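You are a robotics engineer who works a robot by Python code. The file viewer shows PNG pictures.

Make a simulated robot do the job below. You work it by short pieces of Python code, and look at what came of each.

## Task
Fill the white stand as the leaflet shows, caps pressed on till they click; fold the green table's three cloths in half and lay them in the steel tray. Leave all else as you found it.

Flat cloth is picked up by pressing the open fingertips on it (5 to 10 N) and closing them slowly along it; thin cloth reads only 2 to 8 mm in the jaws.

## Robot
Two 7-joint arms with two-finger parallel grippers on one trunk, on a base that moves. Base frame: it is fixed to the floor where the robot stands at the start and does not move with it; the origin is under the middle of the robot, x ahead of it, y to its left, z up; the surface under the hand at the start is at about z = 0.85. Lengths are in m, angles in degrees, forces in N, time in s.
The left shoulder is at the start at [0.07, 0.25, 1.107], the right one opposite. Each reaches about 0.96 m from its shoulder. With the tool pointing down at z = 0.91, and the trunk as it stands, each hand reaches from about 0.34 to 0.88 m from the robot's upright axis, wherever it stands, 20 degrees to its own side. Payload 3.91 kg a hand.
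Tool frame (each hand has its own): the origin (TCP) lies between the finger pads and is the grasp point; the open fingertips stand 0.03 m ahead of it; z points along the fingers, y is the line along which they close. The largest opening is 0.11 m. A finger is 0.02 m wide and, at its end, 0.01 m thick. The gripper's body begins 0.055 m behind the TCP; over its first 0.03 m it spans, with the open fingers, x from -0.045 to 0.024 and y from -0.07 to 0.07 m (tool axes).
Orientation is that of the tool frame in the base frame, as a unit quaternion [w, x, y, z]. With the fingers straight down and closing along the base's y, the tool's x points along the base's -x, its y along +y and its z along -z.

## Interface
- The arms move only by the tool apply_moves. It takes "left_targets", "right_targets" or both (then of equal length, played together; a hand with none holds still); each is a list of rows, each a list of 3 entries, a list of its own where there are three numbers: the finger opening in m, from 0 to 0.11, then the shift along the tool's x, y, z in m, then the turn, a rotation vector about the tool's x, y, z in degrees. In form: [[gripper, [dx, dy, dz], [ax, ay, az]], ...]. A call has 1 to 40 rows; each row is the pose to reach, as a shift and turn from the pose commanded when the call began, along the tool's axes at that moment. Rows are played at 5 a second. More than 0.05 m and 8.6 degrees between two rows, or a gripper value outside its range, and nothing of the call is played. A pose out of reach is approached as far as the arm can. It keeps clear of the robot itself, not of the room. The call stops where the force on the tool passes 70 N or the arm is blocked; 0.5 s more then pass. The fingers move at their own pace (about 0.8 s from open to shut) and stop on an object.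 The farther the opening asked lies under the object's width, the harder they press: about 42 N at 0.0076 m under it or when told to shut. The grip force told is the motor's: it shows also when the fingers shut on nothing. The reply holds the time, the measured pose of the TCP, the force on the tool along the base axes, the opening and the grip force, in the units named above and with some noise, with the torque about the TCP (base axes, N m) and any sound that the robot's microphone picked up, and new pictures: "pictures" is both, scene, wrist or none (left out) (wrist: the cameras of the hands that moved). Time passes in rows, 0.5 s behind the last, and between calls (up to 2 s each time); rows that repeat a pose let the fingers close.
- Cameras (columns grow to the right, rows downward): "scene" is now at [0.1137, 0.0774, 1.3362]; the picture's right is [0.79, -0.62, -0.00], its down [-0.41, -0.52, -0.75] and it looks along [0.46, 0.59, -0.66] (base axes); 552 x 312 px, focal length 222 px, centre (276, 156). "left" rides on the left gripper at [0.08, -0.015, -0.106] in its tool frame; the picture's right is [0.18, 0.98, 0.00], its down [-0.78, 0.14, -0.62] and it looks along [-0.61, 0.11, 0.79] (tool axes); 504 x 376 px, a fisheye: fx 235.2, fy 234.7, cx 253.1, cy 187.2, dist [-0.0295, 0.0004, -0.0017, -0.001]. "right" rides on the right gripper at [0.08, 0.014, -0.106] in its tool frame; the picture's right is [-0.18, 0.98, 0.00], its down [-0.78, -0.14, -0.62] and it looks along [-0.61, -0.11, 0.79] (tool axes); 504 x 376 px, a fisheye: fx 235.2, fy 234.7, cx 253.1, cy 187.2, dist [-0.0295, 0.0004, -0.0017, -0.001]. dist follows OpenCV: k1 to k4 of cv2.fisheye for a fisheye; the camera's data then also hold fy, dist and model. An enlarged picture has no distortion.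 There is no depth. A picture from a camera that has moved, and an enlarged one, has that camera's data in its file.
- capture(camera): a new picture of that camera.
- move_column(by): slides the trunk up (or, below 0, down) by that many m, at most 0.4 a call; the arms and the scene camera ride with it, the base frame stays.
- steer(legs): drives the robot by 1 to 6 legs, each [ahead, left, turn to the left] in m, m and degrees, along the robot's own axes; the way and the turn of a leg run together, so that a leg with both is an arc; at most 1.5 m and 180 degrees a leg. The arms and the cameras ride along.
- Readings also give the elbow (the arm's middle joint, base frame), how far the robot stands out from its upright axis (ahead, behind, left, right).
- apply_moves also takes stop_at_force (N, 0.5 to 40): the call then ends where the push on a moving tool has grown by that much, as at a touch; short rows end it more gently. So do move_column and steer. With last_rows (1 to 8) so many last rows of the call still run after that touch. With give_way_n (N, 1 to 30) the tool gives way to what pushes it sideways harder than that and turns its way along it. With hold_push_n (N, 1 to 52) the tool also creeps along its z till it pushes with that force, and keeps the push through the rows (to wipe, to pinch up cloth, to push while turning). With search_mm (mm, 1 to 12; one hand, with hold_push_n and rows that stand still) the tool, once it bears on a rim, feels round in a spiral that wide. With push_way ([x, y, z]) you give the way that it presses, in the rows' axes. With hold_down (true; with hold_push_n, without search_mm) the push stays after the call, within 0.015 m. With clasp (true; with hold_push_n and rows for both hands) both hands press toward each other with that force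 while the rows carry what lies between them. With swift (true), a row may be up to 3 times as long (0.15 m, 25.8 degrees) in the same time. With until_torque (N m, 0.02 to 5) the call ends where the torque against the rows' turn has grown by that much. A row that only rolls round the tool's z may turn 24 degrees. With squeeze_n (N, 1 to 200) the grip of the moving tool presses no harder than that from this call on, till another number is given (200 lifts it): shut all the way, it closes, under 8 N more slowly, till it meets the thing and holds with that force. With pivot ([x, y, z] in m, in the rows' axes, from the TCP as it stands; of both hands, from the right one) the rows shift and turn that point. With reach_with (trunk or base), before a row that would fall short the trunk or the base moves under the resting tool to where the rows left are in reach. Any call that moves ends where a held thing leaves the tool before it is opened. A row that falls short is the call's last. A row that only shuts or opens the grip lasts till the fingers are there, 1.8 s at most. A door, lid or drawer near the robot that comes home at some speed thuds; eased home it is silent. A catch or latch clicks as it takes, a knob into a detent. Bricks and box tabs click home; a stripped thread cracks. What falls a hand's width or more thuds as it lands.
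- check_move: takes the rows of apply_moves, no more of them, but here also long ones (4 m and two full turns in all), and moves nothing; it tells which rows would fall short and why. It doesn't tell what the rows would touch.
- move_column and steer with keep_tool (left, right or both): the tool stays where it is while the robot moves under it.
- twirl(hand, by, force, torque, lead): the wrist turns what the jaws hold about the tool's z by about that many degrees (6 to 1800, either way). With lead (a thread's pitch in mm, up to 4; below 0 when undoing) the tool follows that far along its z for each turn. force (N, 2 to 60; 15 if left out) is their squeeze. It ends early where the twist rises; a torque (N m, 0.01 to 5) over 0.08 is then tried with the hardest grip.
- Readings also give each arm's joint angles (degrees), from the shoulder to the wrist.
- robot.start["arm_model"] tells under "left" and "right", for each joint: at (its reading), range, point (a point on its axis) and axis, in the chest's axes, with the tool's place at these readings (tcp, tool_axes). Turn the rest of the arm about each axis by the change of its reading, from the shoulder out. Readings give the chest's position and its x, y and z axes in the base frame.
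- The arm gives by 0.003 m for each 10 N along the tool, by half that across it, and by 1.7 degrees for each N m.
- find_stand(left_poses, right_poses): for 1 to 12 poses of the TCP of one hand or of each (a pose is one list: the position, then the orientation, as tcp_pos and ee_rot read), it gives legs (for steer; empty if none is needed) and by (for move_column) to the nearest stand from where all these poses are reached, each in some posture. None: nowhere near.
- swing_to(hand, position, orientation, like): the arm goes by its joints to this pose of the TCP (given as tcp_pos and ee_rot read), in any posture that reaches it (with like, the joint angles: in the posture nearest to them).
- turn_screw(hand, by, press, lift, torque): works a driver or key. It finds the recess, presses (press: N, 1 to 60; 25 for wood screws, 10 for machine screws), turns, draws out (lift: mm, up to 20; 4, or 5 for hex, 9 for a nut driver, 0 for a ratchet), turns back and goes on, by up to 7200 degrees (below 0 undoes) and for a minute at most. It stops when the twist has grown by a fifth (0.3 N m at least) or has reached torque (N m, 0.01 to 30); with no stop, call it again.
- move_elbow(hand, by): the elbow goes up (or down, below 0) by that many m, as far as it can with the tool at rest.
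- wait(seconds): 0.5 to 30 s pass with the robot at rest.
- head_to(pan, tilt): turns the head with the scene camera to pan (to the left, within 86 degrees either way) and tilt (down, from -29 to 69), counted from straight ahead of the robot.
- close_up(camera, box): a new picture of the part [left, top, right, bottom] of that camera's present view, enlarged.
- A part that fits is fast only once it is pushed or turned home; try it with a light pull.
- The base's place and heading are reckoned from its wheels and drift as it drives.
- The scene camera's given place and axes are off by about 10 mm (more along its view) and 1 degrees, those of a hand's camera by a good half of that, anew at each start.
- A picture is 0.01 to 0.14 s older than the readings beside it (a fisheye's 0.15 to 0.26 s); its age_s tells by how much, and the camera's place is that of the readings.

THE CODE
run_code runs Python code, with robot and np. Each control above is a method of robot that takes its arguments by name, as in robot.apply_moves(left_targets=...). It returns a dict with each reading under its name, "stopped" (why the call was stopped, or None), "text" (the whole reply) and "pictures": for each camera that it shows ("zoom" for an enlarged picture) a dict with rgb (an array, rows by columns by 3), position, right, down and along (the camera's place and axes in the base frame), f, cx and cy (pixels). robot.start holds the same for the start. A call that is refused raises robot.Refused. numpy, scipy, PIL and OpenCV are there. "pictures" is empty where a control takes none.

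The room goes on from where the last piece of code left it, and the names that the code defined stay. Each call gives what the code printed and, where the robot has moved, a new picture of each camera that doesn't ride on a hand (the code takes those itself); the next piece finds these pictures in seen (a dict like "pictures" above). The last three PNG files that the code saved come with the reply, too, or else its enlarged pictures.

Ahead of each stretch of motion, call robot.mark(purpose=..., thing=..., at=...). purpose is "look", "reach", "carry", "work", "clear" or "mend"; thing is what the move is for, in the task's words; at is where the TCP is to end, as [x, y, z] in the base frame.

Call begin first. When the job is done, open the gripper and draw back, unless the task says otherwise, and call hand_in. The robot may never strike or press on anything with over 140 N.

Request:
begin()

```text
The code runs in /workdir/runs/start0.
t: 0.0
left_tcp_pos: [0.077, 0.5711, 1.0632]
left_ee_rot: [-0.004, 0.003, 1.0, 0.001]
left_ft_force: [0.0, 0.0, 0.0]
left_wrist_torque: [0.0, 0.0, 0.0]
left_finger_gap: 0.11
left_finger_force: 0.1
left_joint angles: [114.7, 19.4, 64.6, 131.9, 62.0, 85.8, 24.1]
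left_elbow: [0.4039, 0.4001, 1.27]
right_tcp_pos: [0.579, 0.0901, 1.0098]
right_ee_rot: [0.0, -0.003, 1.0, -0.001]
right_ft_force: [0.0, 0.0, 0.0]
right_wrist_torque: [0.0, 0.0, 0.0]
right_finger_gap: 0.11
right_finger_force: 0.1
right_joint angles: [97.0, 4.7, -85.1, 80.2, 95.8, -96.6, 75.7]
right_elbow: [0.467, -0.263, 1.158]
trunk travel left (down, up): [-0.542, 0.398]
robot x, y, heading: [0.0034, 0.002, 0.0]
stands out: [0.63, 0.29, 0.64, 0.33]
chest position: [0.0039, 0.0016, 1.107]
chest axes: [[1.0, -0.0001, -0.0036], [0.0001, 1.0, -0.0016], [0.0036, 0.0016, 1.0]]
head pan, tilt: [51.9, 41.1]
at 0 s; pictures: scene
```

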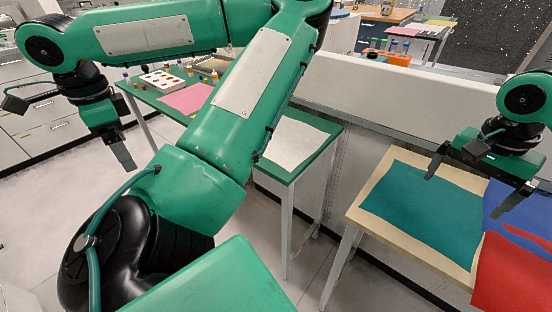

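```python
from PIL import Image
import cv2, json
def sv(p,name,scale=1):
    im=Image.fromarray(p['rgb'])
    if scale!=1: im=im.resize((int(im.width*scale),int(im.height*scale)),Image.LANCZOS)
    im.save(name)
print(robot.start.keys())
print(robot.start['arm_model'])
for c in ['scene','left','right']:
    r=robot.capture(camera=c)
    p=r['pictures'][c]
    print({k:v for k,v in p.items() if k!='rgb'})
    sv(p,c+'.png',2)
```

```text
dict_keys(['stopped', 'text', 't', 'left_tcp_pos', 'left_ee_rot', 'left_ft_force', 'left_wrist_torque', 'left_finger_gap', 'left_finger_force', 'left_joint angles', 'left_elbow', 'right_tcp_pos', 'right_ee_rot', 'right_ft_force', 'right_wrist_torque', 'right_finger_gap', 'right_finger_force', 'right_joint angles', 'right_elbow', 'trunk travel left (down, up)', 'robot x, y, heading', 'stands out', 'chest position', 'chest axes', 'head pan, tilt', 'pictures', 'arm_model'])
{'left': {'at': [114.72, 19.4, 64.63, 131.95, 62.0, 85.76, 24.08], 'range': [[-66.0, 170.0], [-23.0, 147.0], [-147.0, 147.0], [2.0, 144.0], [-164.0, 164.0], [-115.0, 115.0], [-172.0, 172.0]], 'point': [[0.066, 0.1727, 0.0008], [0.066, 0.2483, 0.001], [0.1687, 0.288, 0.0487], [0.3991, 0.3979, 0.1654], [0.2982, 0.463, 0.1666], [0.0696, 0.5666, 0.1489], [0.0695, 0.567, 0.0939]], 'axis': [[0.0, -1.0, -0.0016], [-0.4214, -0.0014, 0.9069], [-0.8554, -0.3316, -0.398], [-0.2516, -0.4056, 0.8787], [0.9085, -0.4119, 0.0701], [-0.4126, -0.9109, -0.0044], [0.0017, -0.0056, 1.0]], 'slides': [False, False, False, False, False, False, False], 'tcp': [0.0693, 0.5677, -0.0411], 'tool_axes': [[-1.0, 0.005, 0.0017], [0.005, 1.0, 0.0056], [-0.0017, 0.0056, -1.0]]}, 'right': {'at': [97.02, 4.73, -85.08, 80.17, 95.82, -96.56, 75.71], 'range': [[-66.0, 170.0], [-23.0, 147.0], [-147.0, 147.0],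 [2.0, 144.0], [-164.0, 164.0], [-115.0, 115.0], [-172.0, 172.0]], 'point': [[0.066, -0.1761, 0.0003], [0.066, -0.2517, 0.0002], [0.1847, -0.2617, 0.0152], [0.4629, -0.2649, 0.0522], [0.5104, -0.1558, 0.0682], [0.5704, 0.0867, 0.0976], [0.5708, 0.0868, 0.0426]], 'axis': [[0.0, -1.0, -0.0016], [0.1258, 0.0016, -0.9921], [0.9887, -0.0826, 0.1252], [-0.1323, -0.087, 0.9874], [0.2385, 0.9641, 0.1169], [0.9705, -0.2409, 0.0062], [0.0067, 0.0012, -1.0]], 'slides': [False, False, False, False, False, False, False], 'tcp': [0.5717, 0.087, -0.0924], 'tool_axes': [[-1.0, -0.0061, -0.0067], [-0.0061, 1.0, 0.0011], [0.0067, 0.0012, -1.0]]}}
{'position': array([0.1137, 0.0774, 1.3362]), 'right': array([ 0.7871, -0.6168, -0.0019]), 'down': array([-0.4083, -0.5187, -0.7511]), 'along': array([ 0.4624,  0.592 , -0.6601]), 'f': 222.1, 'cx': 276.0, 'cy': 156.0, 'age_s': 0.046}
{'position': array([-0.0019,  0.5557,  1.1693]), 'right': array([-0.1728,  0.985 ,  0.0028]), 'down': array([0.7818, 0.1355, 0.6086]), 'along': array([ 0.5991,  0.1074, -0.7935]), 'f': 235.2, 'cx': 253.1, 'cy': 187.2, 'fy': 234.7, 'dist': array([-0.0295,  0.0004, -0.0017, -0.001 ]), 'model': 'fisheye', 'age_s': 0.244}
{'position': array([0.4986, 0.104 , 1.116 ]), 'right': array([ 0.1727,  0.985 , -0.0032]), 'down': array([ 0.7767, -0.1341,  0.6154]), 'along': array([ 0.6057, -0.1087, -0.7882]), 'f': 235.2, 'cx': 253.1, 'cy': 187.2, 'fy': 234.7, 'dist': array([-0.0295,  0.0004, -0.0017, -0.001 ]), 'model': 'fisheye', 'age_s': 0.198}
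at 0 s; pictures: scene.png, left.png, right.png
```

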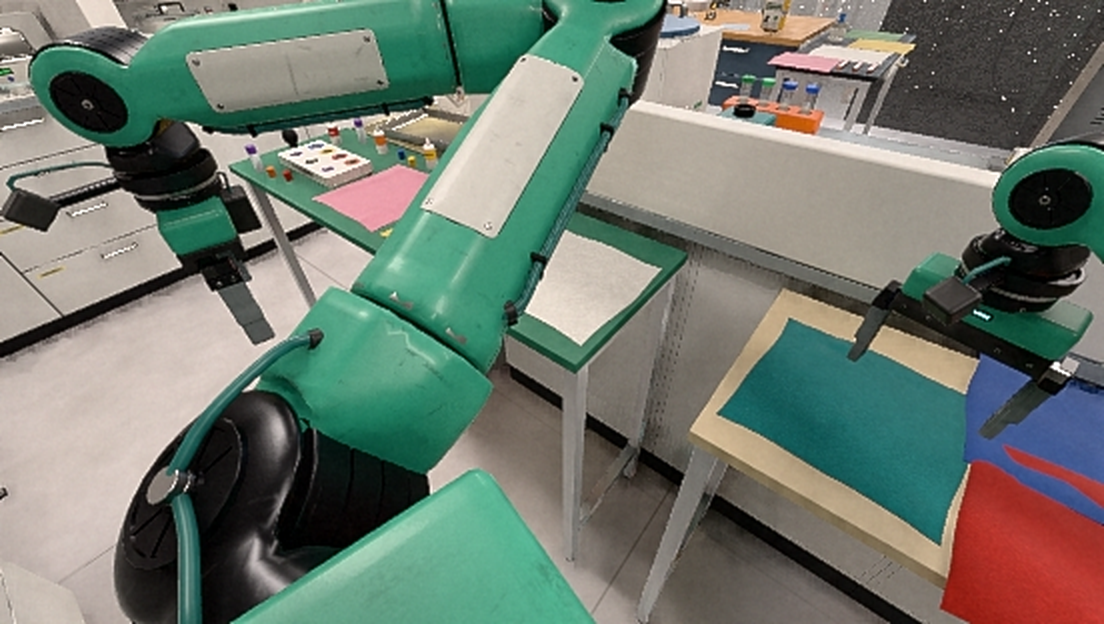

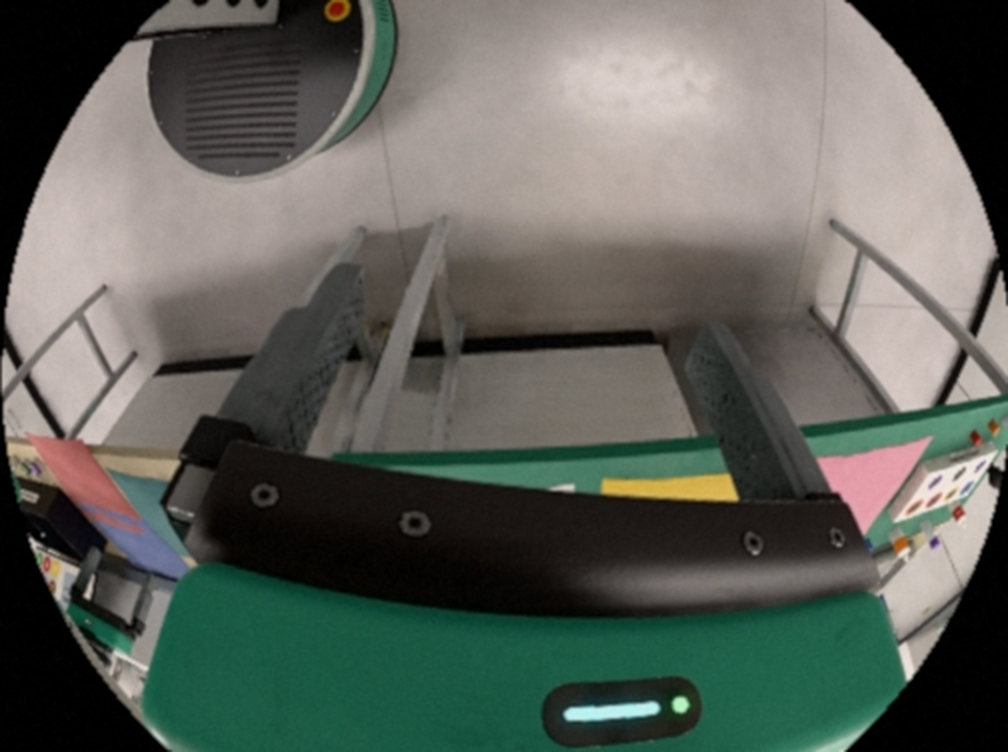

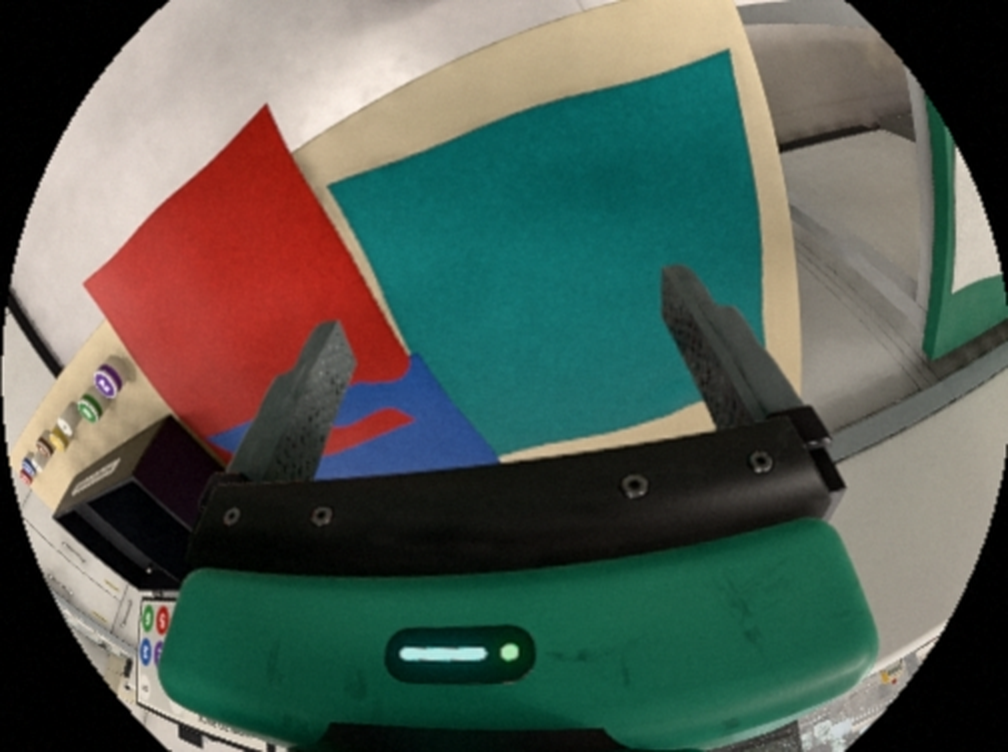

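```python
r=robot.close_up(camera='scene',box=[105,40,245,120]); sv(r['pictures']['zoom'],'a.png',2)
print({k:v for k,v in r['pictures']['zoom'].items() if k!='rgb'}, r['pictures']['zoom']['rgb'].shape)
r=robot.close_up(camera='left',box=[400,180,504,300]); sv(r['pictures']['zoom'],'b.png',2)
```

```text
{'position': array([0.1137, 0.0774, 1.3362]), 'right': array([ 0.7871, -0.6168, -0.0019]), 'down': array([-0.4083, -0.5187, -0.7511]), 'along': array([ 0.4624,  0.592 , -0.6601]), 'f': 866.2, 'cx': 669.9, 'cy': 452.4, 'age_s': 0.046} (312, 552, 3)
at 0 s; pictures: a.png, b.png
```

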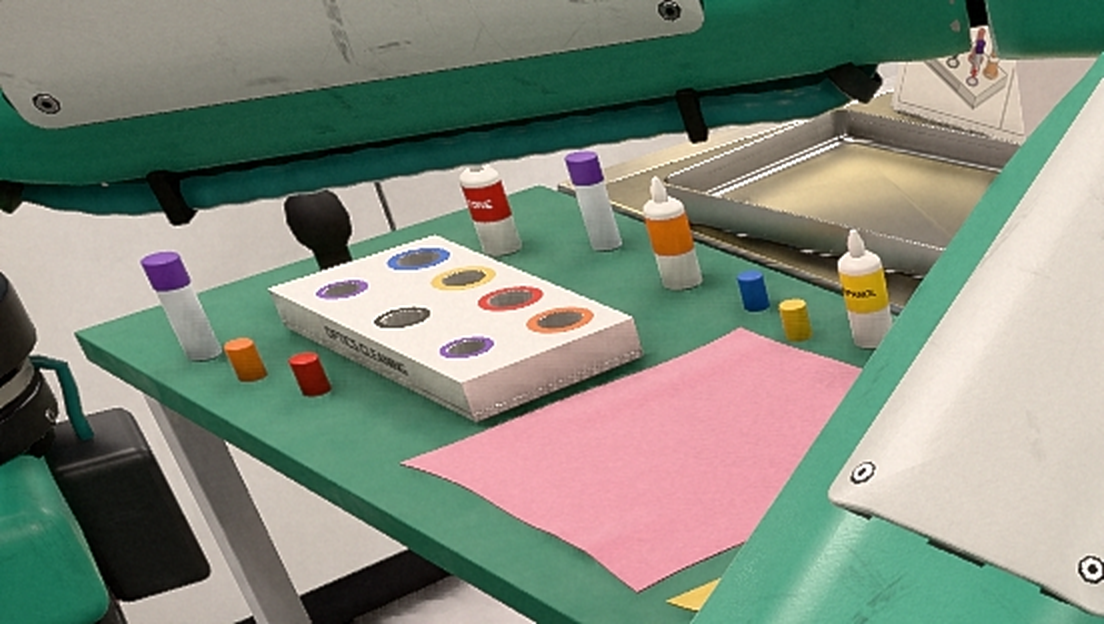

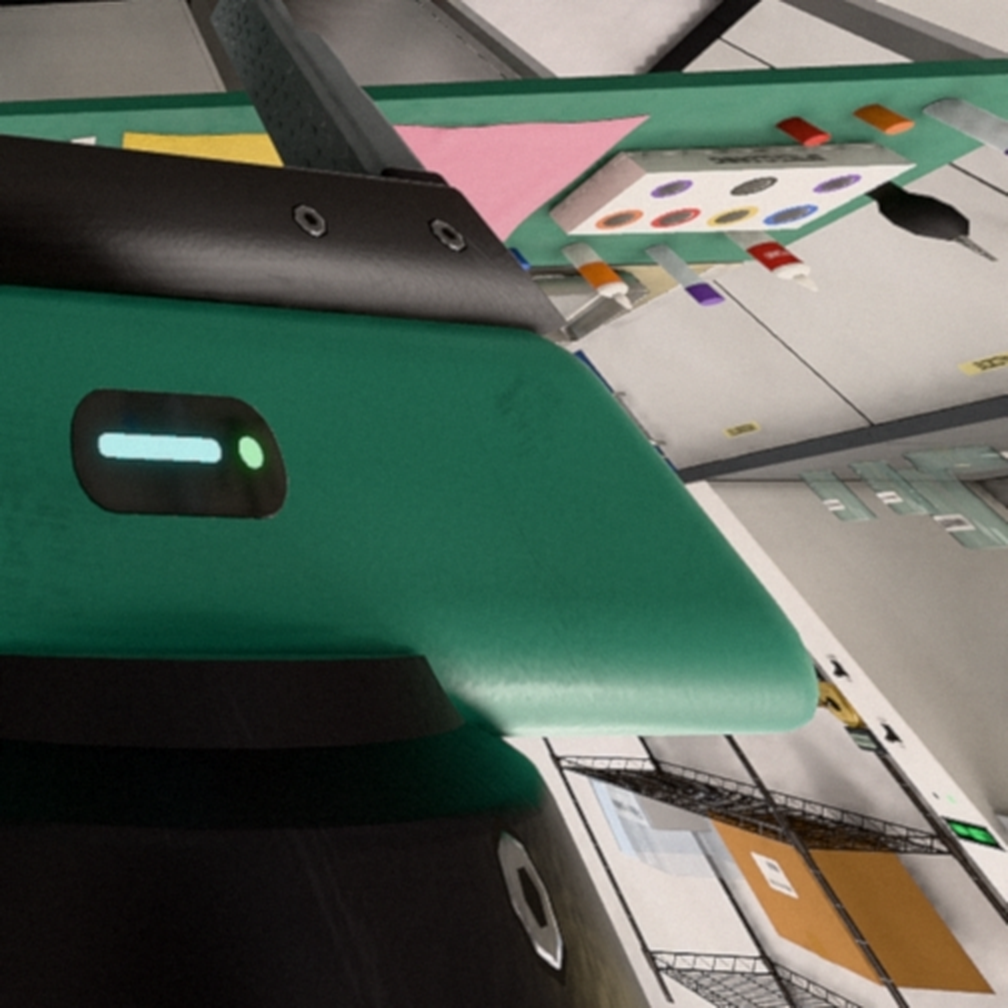

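```python
from scipy.spatial.transform import Rotation as Rot
def ray(p,u,v):
    if p.get('model')=='fisheye':
        K=np.array([[p['f'],0,p['cx']],[0,p['fy'],p['cy']],[0,0,1]])
        x=(u-p['cx'])/p['f']; y=(v-p['cy'])/p['fy']
        td=np.hypot(x,y); th=td; k=p['dist']
        for _ in range(20):
            f=th*(1+k[0]*th**2+k[1]*th**4+k[2]*th**6+k[3]*th**8)-td
            df=1+3*k[0]*th**2+5*k[1]*th**4+7*k[2]*th**6+9*k[3]*th**8
            th-=f/df
        s=np.sin(th)/max(td,1e-9)
        d=np.array([x*s,y*s,np.cos(th)])
    else:
        d=np.array([(u-p['cx'])/p['f'],(v-p['cy'])/p.get('fy',p['f']),1.0])
    d=d[0]*np.array(p['right'])+d[1]*np.array(p['down'])+d[2]*np.array(p['along'])
    return np.array(p['position']),d/np.linalg.norm(d)
def hit(p,u,v,z):
    o,d=ray(p,u,v); return o+d*(z-o[2])/d[2]
def proj(p,X):
    X=np.array(X,float)-p['position']
    c=np.array([X@p['right'],X@p['down'],X@p['along']])
    if p.get('model')=='fisheye':
        r=np.hypot(c[0],c[1]); th=np.arctan2(r,c[2]); k=p['dist']
        td=th*(1+k[0]*th**2+k[1]*th**4+k[2]*th**6+k[3]*th**8)
        return np.array([p['cx']+p['f']*td*c[0]/r,p['cy']+p['fy']*td*c[1]/r])
    return np.array([p['cx']+p['f']*c[0]/c[2],p['cy']+p.get('fy',p['f'])*c[1]/c[2]])
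def tri(obs):
    A=np.zeros((3,3));b=np.zeros(3);rs=[]
    for p,u,v in obs:
        o,d=ray(p,u,v);M=np.eye(3)-np.outer(d,d);A+=M;b+=M@o;rs.append((o,M))
    X=np.linalg.solve(A,b)
    return X,[float(np.linalg.norm(M@(X-o))) for o,M in rs]
np.set_printoptions(precision=4,suppress=True)
S0=robot.capture(camera='scene')['pictures']['scene']
L0=robot.capture(camera='left')['pictures']['left']
Z0=robot.close_up(camera='scene',box=[105,40,245,120])['pictures']['zoom']
for n,(u,v) in dict(g_fr=(577,366),g_br=(688,252),g_fl=(229,166),b_fl=(691,432),b_bl=(783,289)).items():
    print(n,hit(S0,u/2,v/2,0.85))
for n,(u,v) in dict(stand=(470,380),trayFL=(668,180),trayBL=(838,110),pink=(402,463),g_bl=(545,185)).items():
    print(n,hit(Z0,u/2,v/2,0.85))
print(tri([(Z0,402/2,463/2),(L0,933/2,436/2)]))
print(tri([(S0,577/2,366/2),(L0,333/2,460/2)]))
robot.mark(purpose='look',thing='green table',at=[0.077,0.571,1.063])
r=robot.head_to(pan=85,tilt=35)
sv(r['pictures']['scene'],'a.png',2)
```

```text
g_fr [0.4094 0.3971 0.85  ]
g_br [0.7732 0.4888 0.85  ]
g_fl [0.1423 1.507  0.85  ]
b_fl [0.4506 0.2231 0.85  ]
b_bl [0.8114 0.3103 0.85  ]
stand [0.3287 1.2701 0.85  ]
trayFL [0.5758 1.5541 0.85  ]
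trayBL [0.7647 1.6344 0.85  ]
pink [0.2598 1.1778 0.85  ]
g_bl [0.4932 1.6047 0.85  ]
(array([0.2853, 1.3711, 0.7821]), [0.015997110761003082, 0.015997110761003273])
(array([0.4322, 0.4219, 0.8116]), [0.0005778743829022343, 0.0005778743829023375])
at 1 s; pictures: scene, a.png
```

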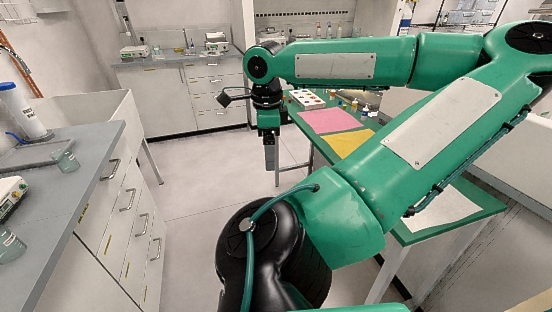

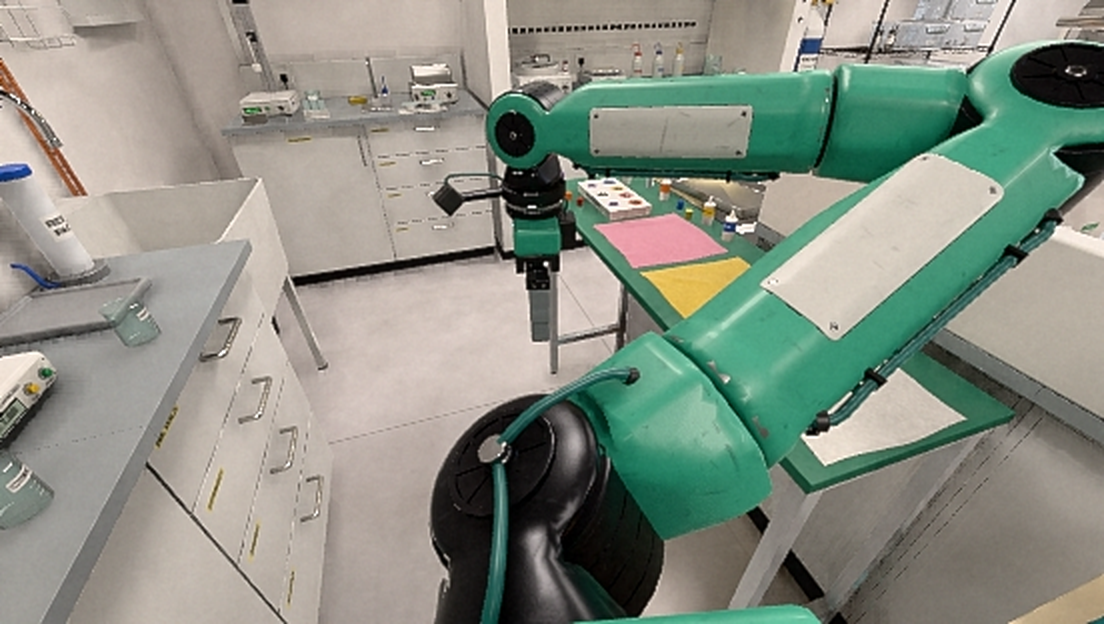

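```python
S1=r['pictures']['scene']
print({k:v for k,v in S1.items() if k!='rgb'})
for n,(u,v,z) in dict(legFL=(555,373,0),sinkleg=(323,367,0),cab0=(330,445,0.08),cab1=(322,622,0.08),ctop0=(250,242,0.9),ctop1=(45,622,0.9),sink=(260,180,0.9),far=(390,268,0)).items():
    print(n,hit(S1,u/2,v/2,z))
print('legFR',hit(S0,571/2,560/2,0), 'L0 leg', hit(L0,833/2,222/2,0),hit(L0,444/2,216/2,0),hit(L0,364/2,229/2,0))
print(tri([(S1,808/2,491/2),(S0,577/2,366/2),(L0,333/2,460/2)]))
print(tri([(S1,594/2,225/2),(Z0,402/2,463/2),(L0,933/2,436/2)]))
r=robot.close_up(camera='scene',box=[270,70,400,143]); sv(r['pictures']['zoom'],'a.png',2); Z1=r['pictures']['zoom']
```

```text
{'position': array([0.0635, 0.1022, 1.3469]), 'right': array([ 0.9962, -0.0871, -0.0034]), 'down': array([-0.0528, -0.5722, -0.8184]), 'along': array([ 0.0693,  0.8155, -0.5746]), 'f': 222.1, 'cx': 276.0, 'cy': 156.0, 'age_s': 0.019}
legFL [0.1983 1.5458 0.    ]
sinkleg [-0.8371  1.6796  0.    ]
cab0 [-0.6248  1.1674  0.08  ]
cab1 [-0.4718  0.613   0.08  ]
ctop0 [-0.541   1.0749  0.9   ]
ctop1 [-0.3688  0.304   0.9   ]
sink [-0.7102  1.518   0.9   ]
far [-0.7266  2.5754  0.    ]
legFR [0.4456 0.4191 0.    ] L0 leg [0.1273 1.6009 0.    ] [0.3987 0.466  0.    ] [0.4615 0.2536 0.    ]
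(array([0.4329, 0.4212, 0.8101]), [0.001996177609446195, 0.0018294702313850807, 0.0001903948884942696])
(array([0.2962, 1.3924, 0.77  ]), [0.011686627819199562, 0.016081101305093957, 0.01827510267698178])
at 1 s; pictures: a.png
```

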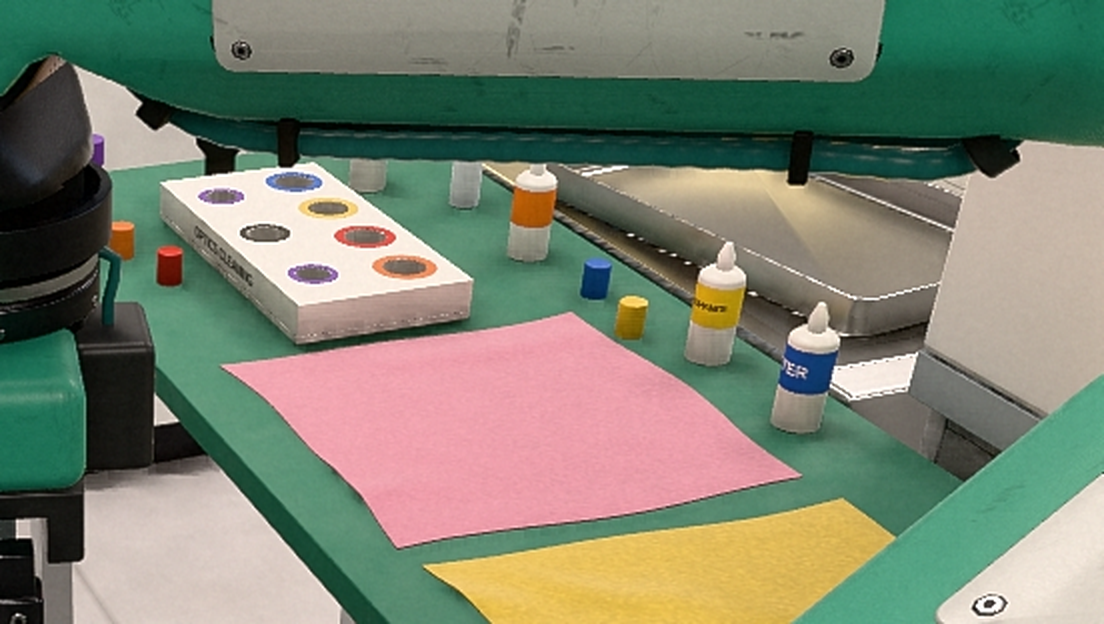

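```python
from scipy.spatial.transform import Slerp
ST={'r':None}
def upd(r):
    if 'left_tcp_pos' in r: ST['r']=r
    return r
def q2R(q): return Rot.from_quat([q[1],q[2],q[3],q[0]])
def R2q(R):
    q=R.as_quat(); return [float(q[3]),float(q[0]),float(q[1]),float(q[2])]
def pose(h):
    r=ST['r']; return np.array(r[h+'_tcp_pos'],float),q2R(r[h+'_ee_rot'])
RD=Rot.from_matrix(np.diag([-1.,1,-1]))
def down(yaw,pitch=0,roll=0):
    # yaw about base z; pitch>0: fingers lean toward the yawed +x (away from robot)
    return Rot.from_euler('z',yaw,degrees=True)*Rot.from_euler('y',-pitch,degrees=True)*Rot.from_euler('x',roll,degrees=True)*RD
def plan(p0,R0,g0,wps,v=0.045,w=8.0,blend=0.04,vend=0.012,n=None):
    P=[np.array(p0,float)]+[np.array(a[0],float) for a in wps]
    Rs=[R0]+[a[1] for a in wps]; G=[g0]+[a[2] for a in wps]
    m=len(wps); sl=Slerp(np.arange(m+1),Rot.concatenate(Rs))
    s=np.linspace(0,m,m*200+1)
    X=np.stack([np.interp(s,np.arange(m+1),[p[k] for p in P]) for k in range(3)],1)
    for i in range(1,m):
        la=np.linalg.norm(P[i]-P[i-1]); lb=np.linalg.norm(P[i+1]-P[i])
        b=wps[i-1][3] if len(wps[i-1])>3 else blend
        if min(la,lb)<1e-4 or b<=0: continue
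        fa=min(0.5,b/la); fb=min(0.5,b/lb)
        A=P[i]+(P[i-1]-P[i])*fa; B=P[i]+(P[i+1]-P[i])*fb
        k=(s>=i-fa)&(s<=i+fb); t=((s[k]-(i-fa))/(fa+fb))[:,None]
        X[k]=(1-t)**2*A+2*t*(1-t)*P[i]+t*t*B
    RR=sl(s); dl=np.linalg.norm(np.diff(X,axis=0),axis=1)
    da=np.degrees((RR[:-1].inv()*RR[1:]).magnitude())
    c=np.maximum(dl/v,da/w)+1e-9; C=np.concatenate([[0],np.cumsum(c)])
    # ease in and out (in units of full-speed rows)
    mid=(C[1:]+C[:-1])/2; e0=0.45; e1=min(1,vend/v)
    f=np.minimum(1,np.minimum(np.sqrt(e0**2+mid*0.8),np.sqrt(e1**2+(C[-1]-mid)*0.6)))
    T=np.concatenate([[0],np.cumsum(c/f)])
    N=max(1,int(np.ceil(T[-1]))) if n is None else n
    ss=np.interp(np.linspace(0,T[-1],N+1)[1:],T,s)
    out=[]
    for x in ss:
        out.append((np.array([np.interp(x,s,X[:,k]) for k in range(3)]),sl([min(x,m)])[0],float(np.interp(x,np.arange(m+1),G))))
    return out
def torows(p0,R0,tr):
    return [[float(np.clip(g,0,0.11)),[float(a) for a in R0.inv().apply(p-p0)],[float(a) for a in np.degrees((R0.inv()*R).as_rotvec())]] for p,R,g in tr]
GR={'left':0.11,'right':0.11}
def brief(r):
    s='t=%.1f stopped=%s'%(r['t'],r['stopped'])
    for h in ['left','right']:
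        s+='\n %s p=%s F=%s gap=%s gf=%s J=%s'%(h,r[h+'_tcp_pos'],r[h+'_ft_force'],r[h+'_finger_gap'],r[h+'_finger_force'],r[h+'_joint angles'])
    known=('t:','left_','right_','trunk travel','robot x','stands out','chest','head pan')
    ex=[l for l in r['text'].split('\n') if not l.startswith(known)]
    print(s,'\n',ex)
def mk(h,wps,n=None,**kw):
    p0,R0=pose(h); return torows(p0,R0,plan(p0,R0,GR[h],wps,n=n,**kw))
def go(left=None,right=None,v=0.045,w=8.0,blend=0.04,vend=0.012,hold=0,check=False,quiet=False,**kw):
    W={h:x for h,x in (('left',left),('right',right)) if x is not None}
    N=max(len(mk(h,x,v=v,w=w,blend=blend,vend=vend)) for h,x in W.items())
    A={}
    for h,x in W.items():
        rows=mk(h,x,n=N,v=v,w=w,blend=blend,vend=vend); rows+= [rows[-1]]*hold
        A[h+'_targets']=rows
    if check:
        r=robot.check_move(**A); print(N,r['text']); return r
    r=upd(robot.apply_moves(**A,**kw))
    for h,x in W.items(): GR[h]=x[-1][2]
    if not quiet: brief(r)
    return r
upd(robot.head_to(pan=60,tilt=40)) if False else upd(robot.start)
c=go(right=[([0.50,-0.27,1.08],down(0),0.11)],check=True)
```

```text
10 every row is in reach
at 1 s; pictures: scene
```

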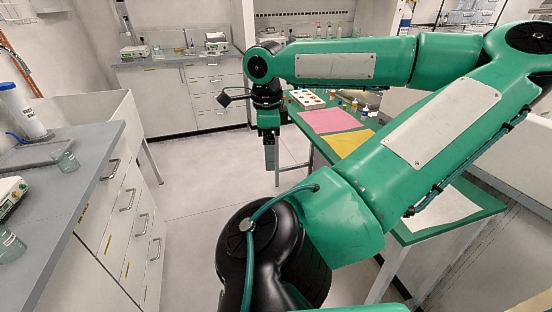

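```python
robot.mark(purpose='reach',thing='white stand',at=[0.39,1.05,1.08])
go(right=[([0.50,-0.27,1.08],down(0),0.11)])
r=upd(robot.steer(legs=[[0.075,0.25,13.5],[0,0.96,0]])); brief(r); print(r['robot x, y, heading'],r['stands out'])
r=upd(robot.head_to(pan=0,tilt=42)); S2=r['pictures']['scene']; sv(S2,'a.png',2)
```

```text
t=4.4 stopped=None
 left p=[0.0767, 0.57, 1.0638] F=[0.0, 0.0, -0.1] gap=0.11 gf=0.1 J=[114.6, 19.4, 64.9, 131.9, 62.1, 85.7, 24.2]
 right p=[0.4988, -0.2707, 1.0813] F=[0.0, 0.2, 0.0] gap=0.11 gf=0.1 J=[104.3, 56.0, -81.5, 113.6, 105.7, -105.0, 60.4] 
 ["right joints allow a turn about the tool's z of: [110.0, -230.0]"]
t=10.9 stopped=None
 left p=[-0.2489, 1.7602, 1.0645] F=[-0.1, -0.2, 0.1] gap=0.11 gf=0.0 J=[114.6, 19.4, 64.9, 131.9, 62.1, 85.7, 24.2]
 right p=[0.366, 1.0478, 1.0803] F=[0.0, -0.1, 0.0] gap=0.11 gf=0.0 J=[104.3, 56.0, -81.5, 113.6, 105.6, -105.0, 60.3] 
 []
[-0.1843, 1.1879, 14.0] [0.55, 0.29, 0.64, 0.65]
at 13 s; pictures: scene, a.png
```

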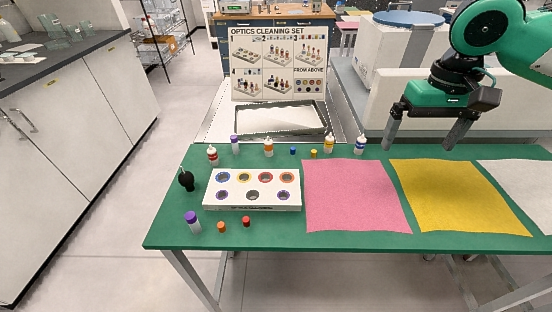

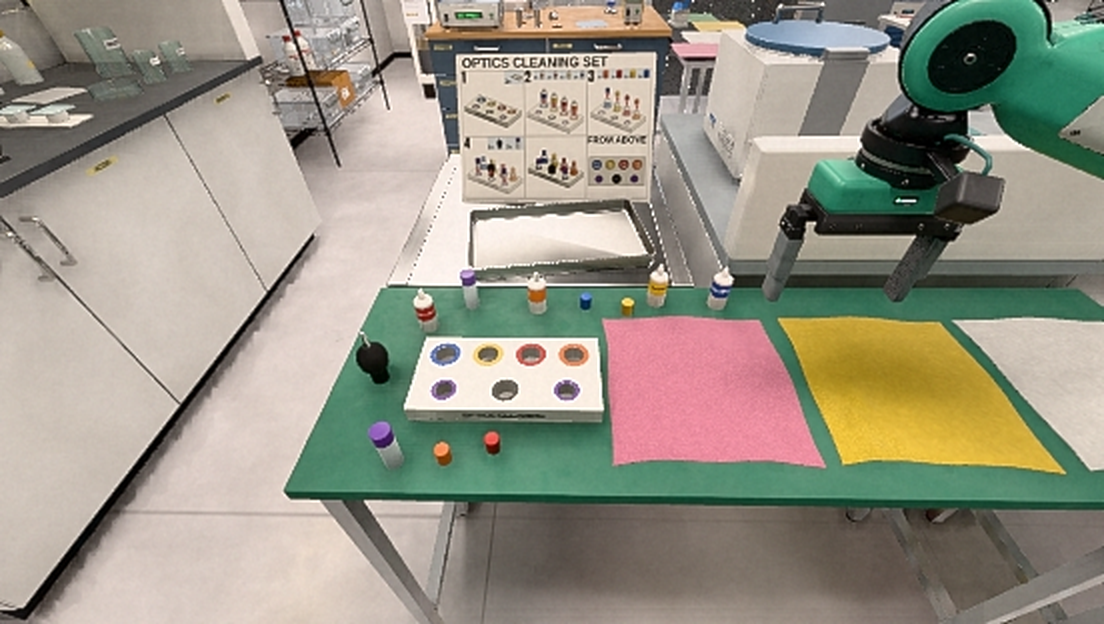

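```python
def zoom(cam,box,name=None,s=2):
    p=robot.close_up(camera=cam,box=box)['pictures']['zoom']
    if name: sv(p,name,s)
    return p
zl=zoom('scene',[222,22,334,106],'a.png',3)
zoom('scene',[228,32,298,70],'b.png',2.5)
zoom('scene',[228,66,298,104],'c.png',2.5)
print(zl['rgb'].shape)
```

```text
(312, 552, 3)
at 13 s; pictures: a.png, b.png, c.png
```

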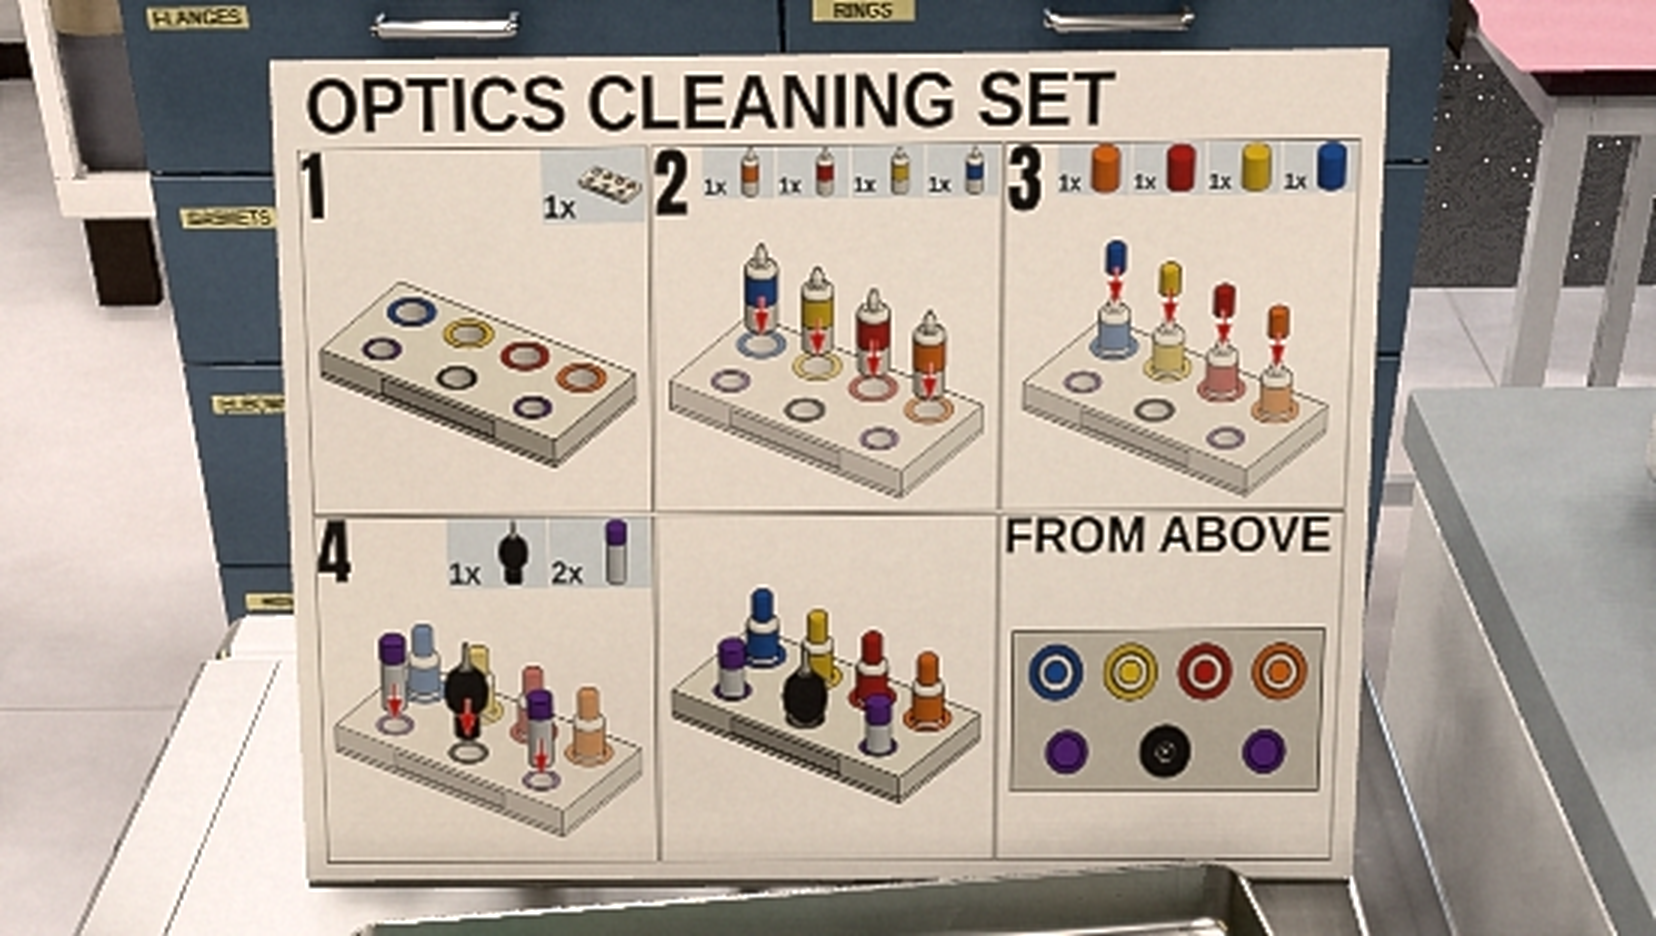

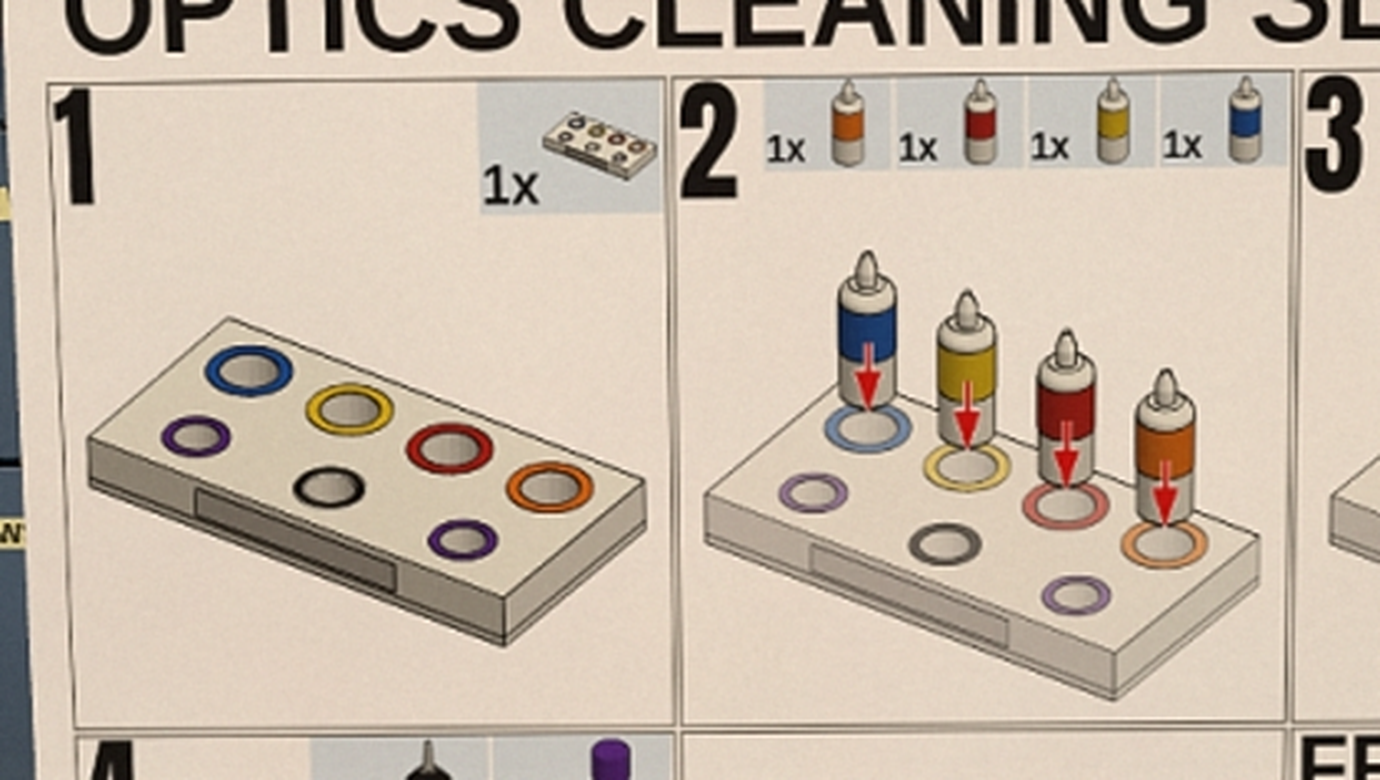

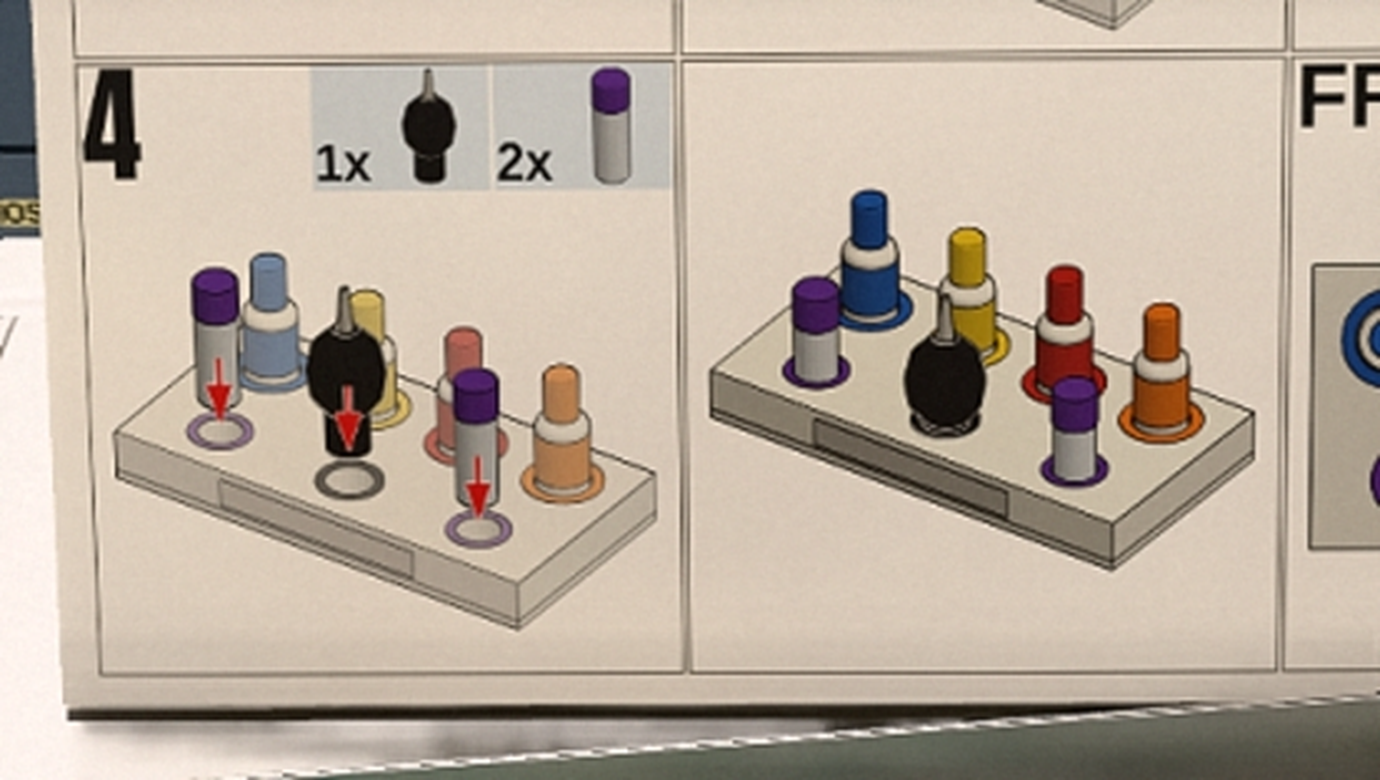

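```python
zoom('scene',[270,32,334,70],'a.png',2.5)
zoom('scene',[270,66,334,104],'b.png',2.5)
Z2=zoom('scene',[165,125,375,243],'c.png',3)
```

```text
at 13 s; pictures: a.png, b.png, c.png
```

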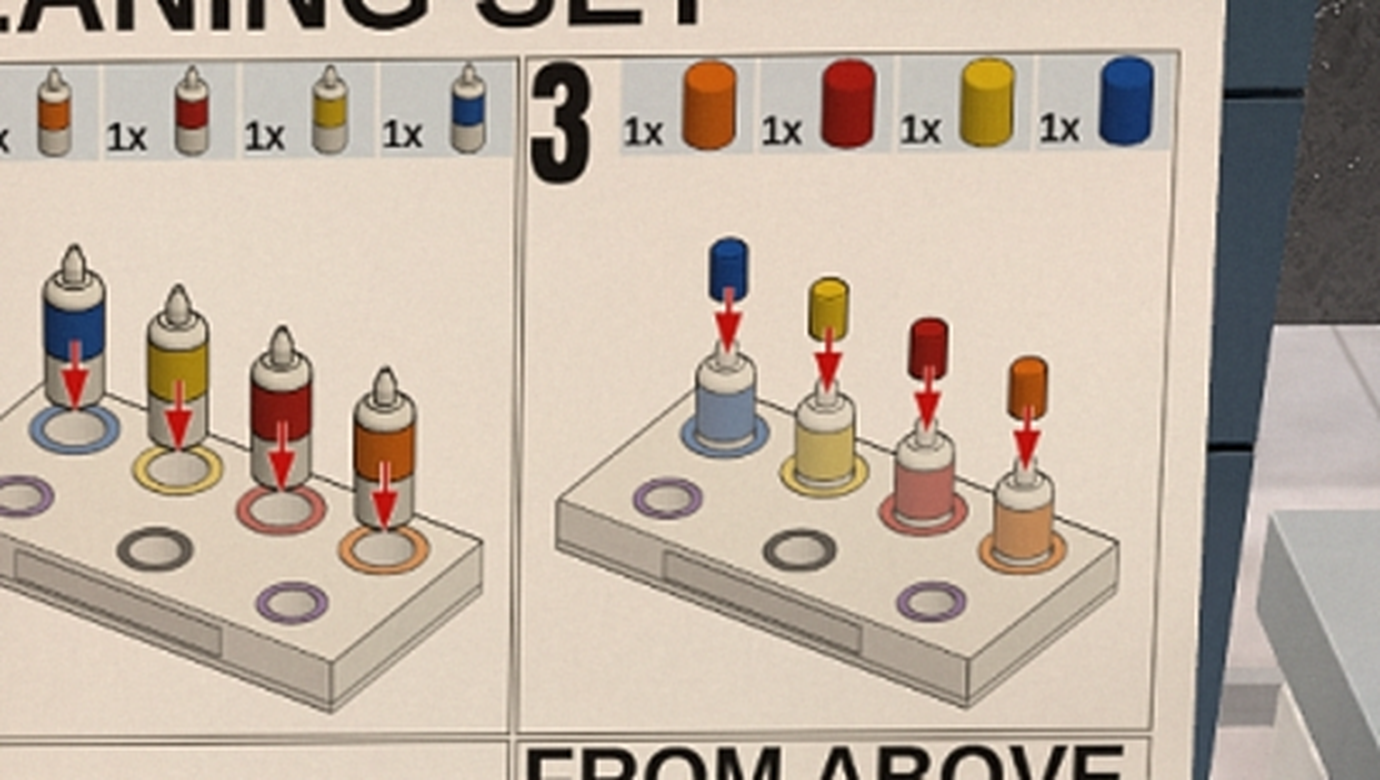

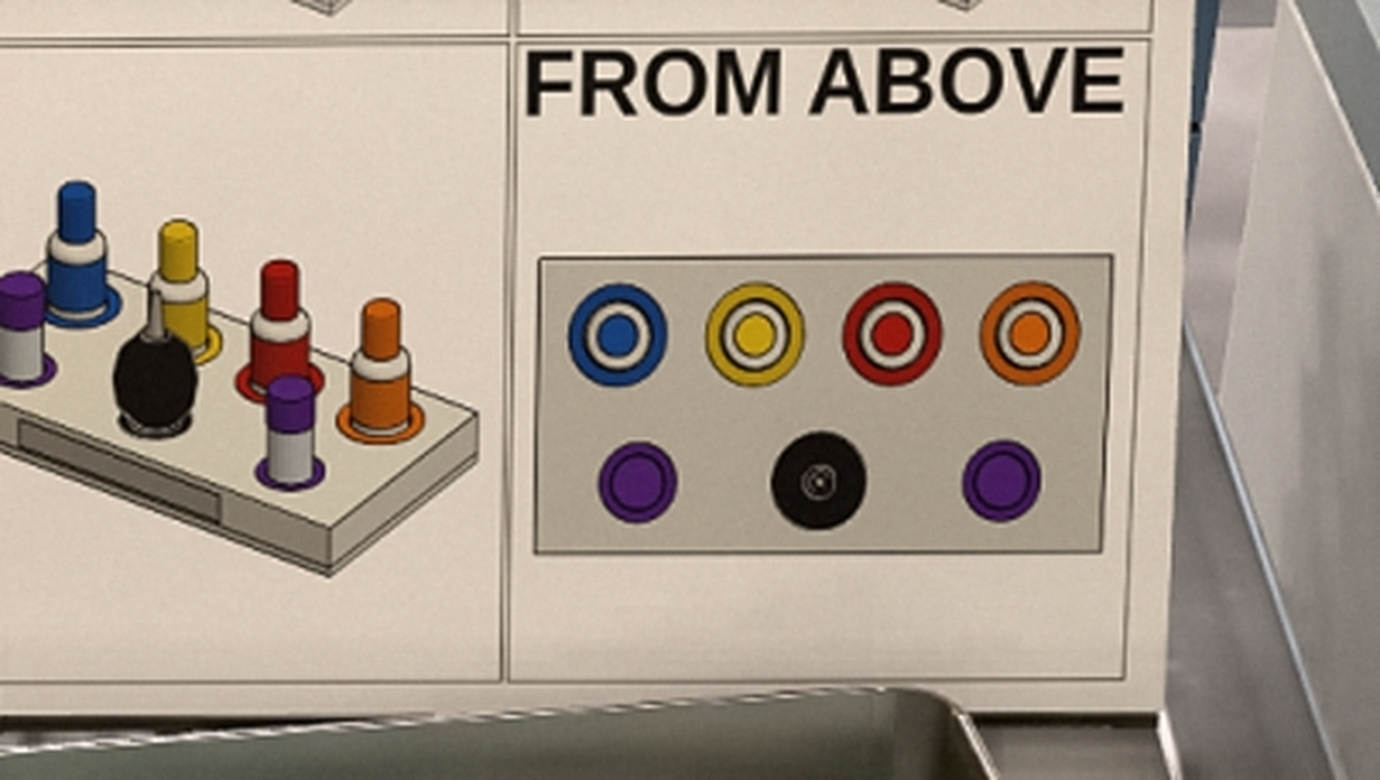

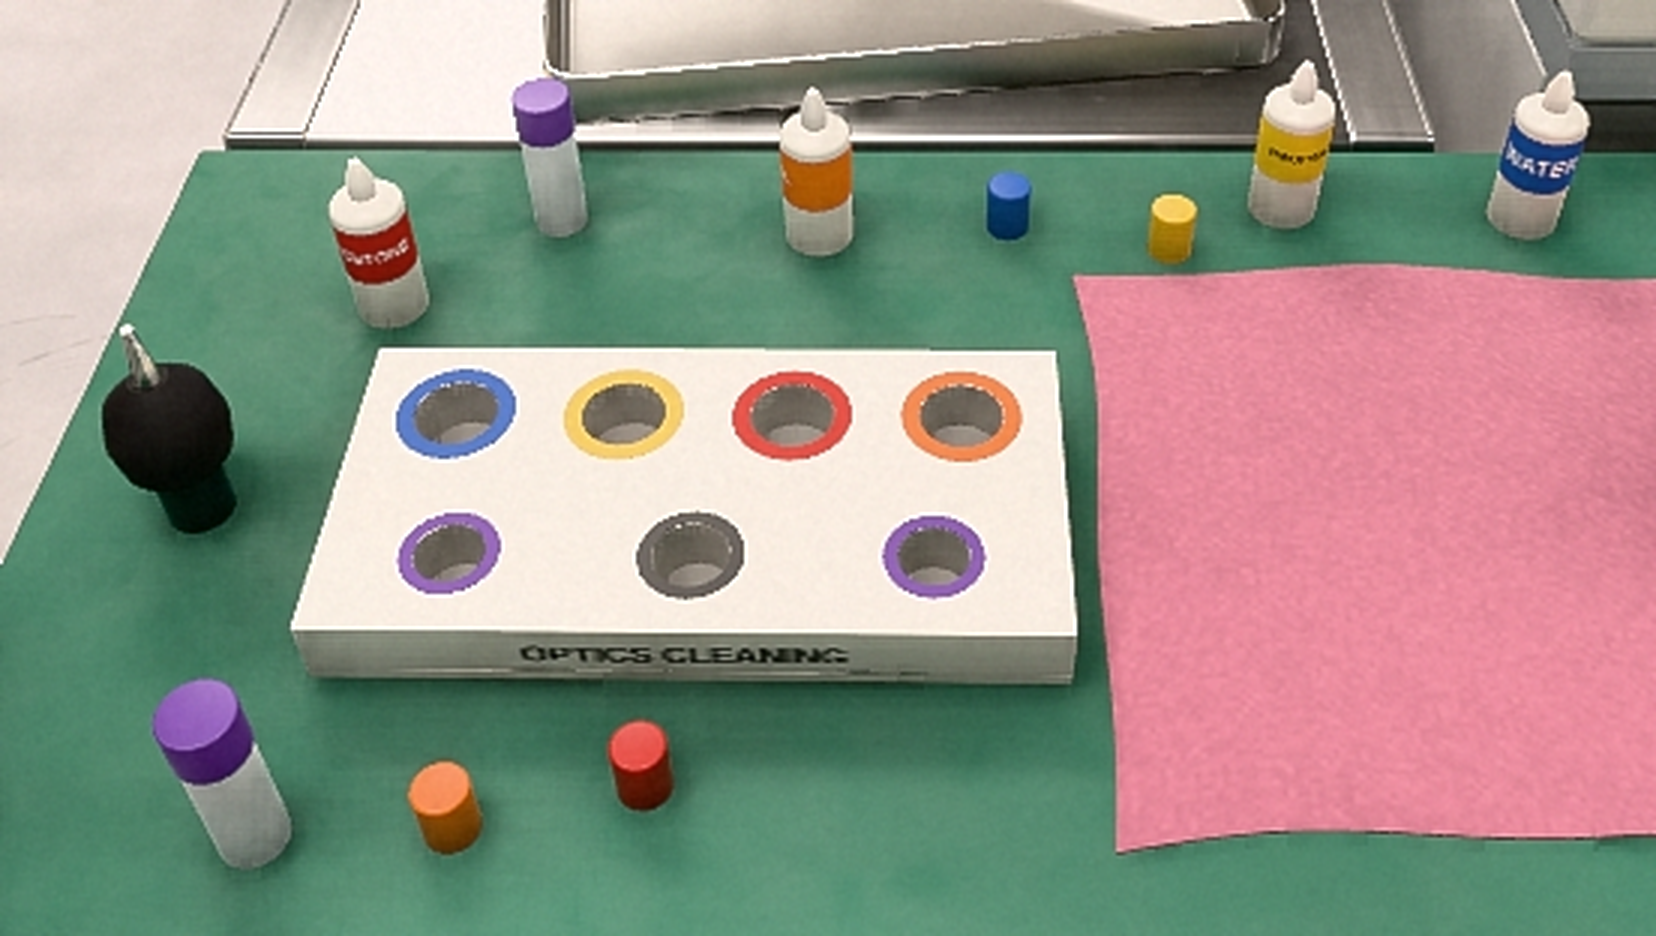

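```python
L2=robot.capture(camera='left')['pictures']['left']; R2=robot.capture(camera='right')['pictures']['right']
sv(L2,'a.png',3); sv(R2,'b.png',3)
WO=np.array([-0.1843,1.1879,0]); WY=14.0; WR=Rot.from_euler('z',WY,degrees=True)
def B(p): return WR.apply(np.array(p,float))+WO
def Wc(p): return WR.inv().apply(np.array(p,float)-WO)
print(Wc(S2['position']),Wc(L2['position']),Wc(R2['position']))
```

```text
[0.1491 0.002  1.3356] [-0.0033  0.5564  1.1699] [ 0.4193 -0.2544  1.1864]
at 13 s; pictures: a.png, b.png
```

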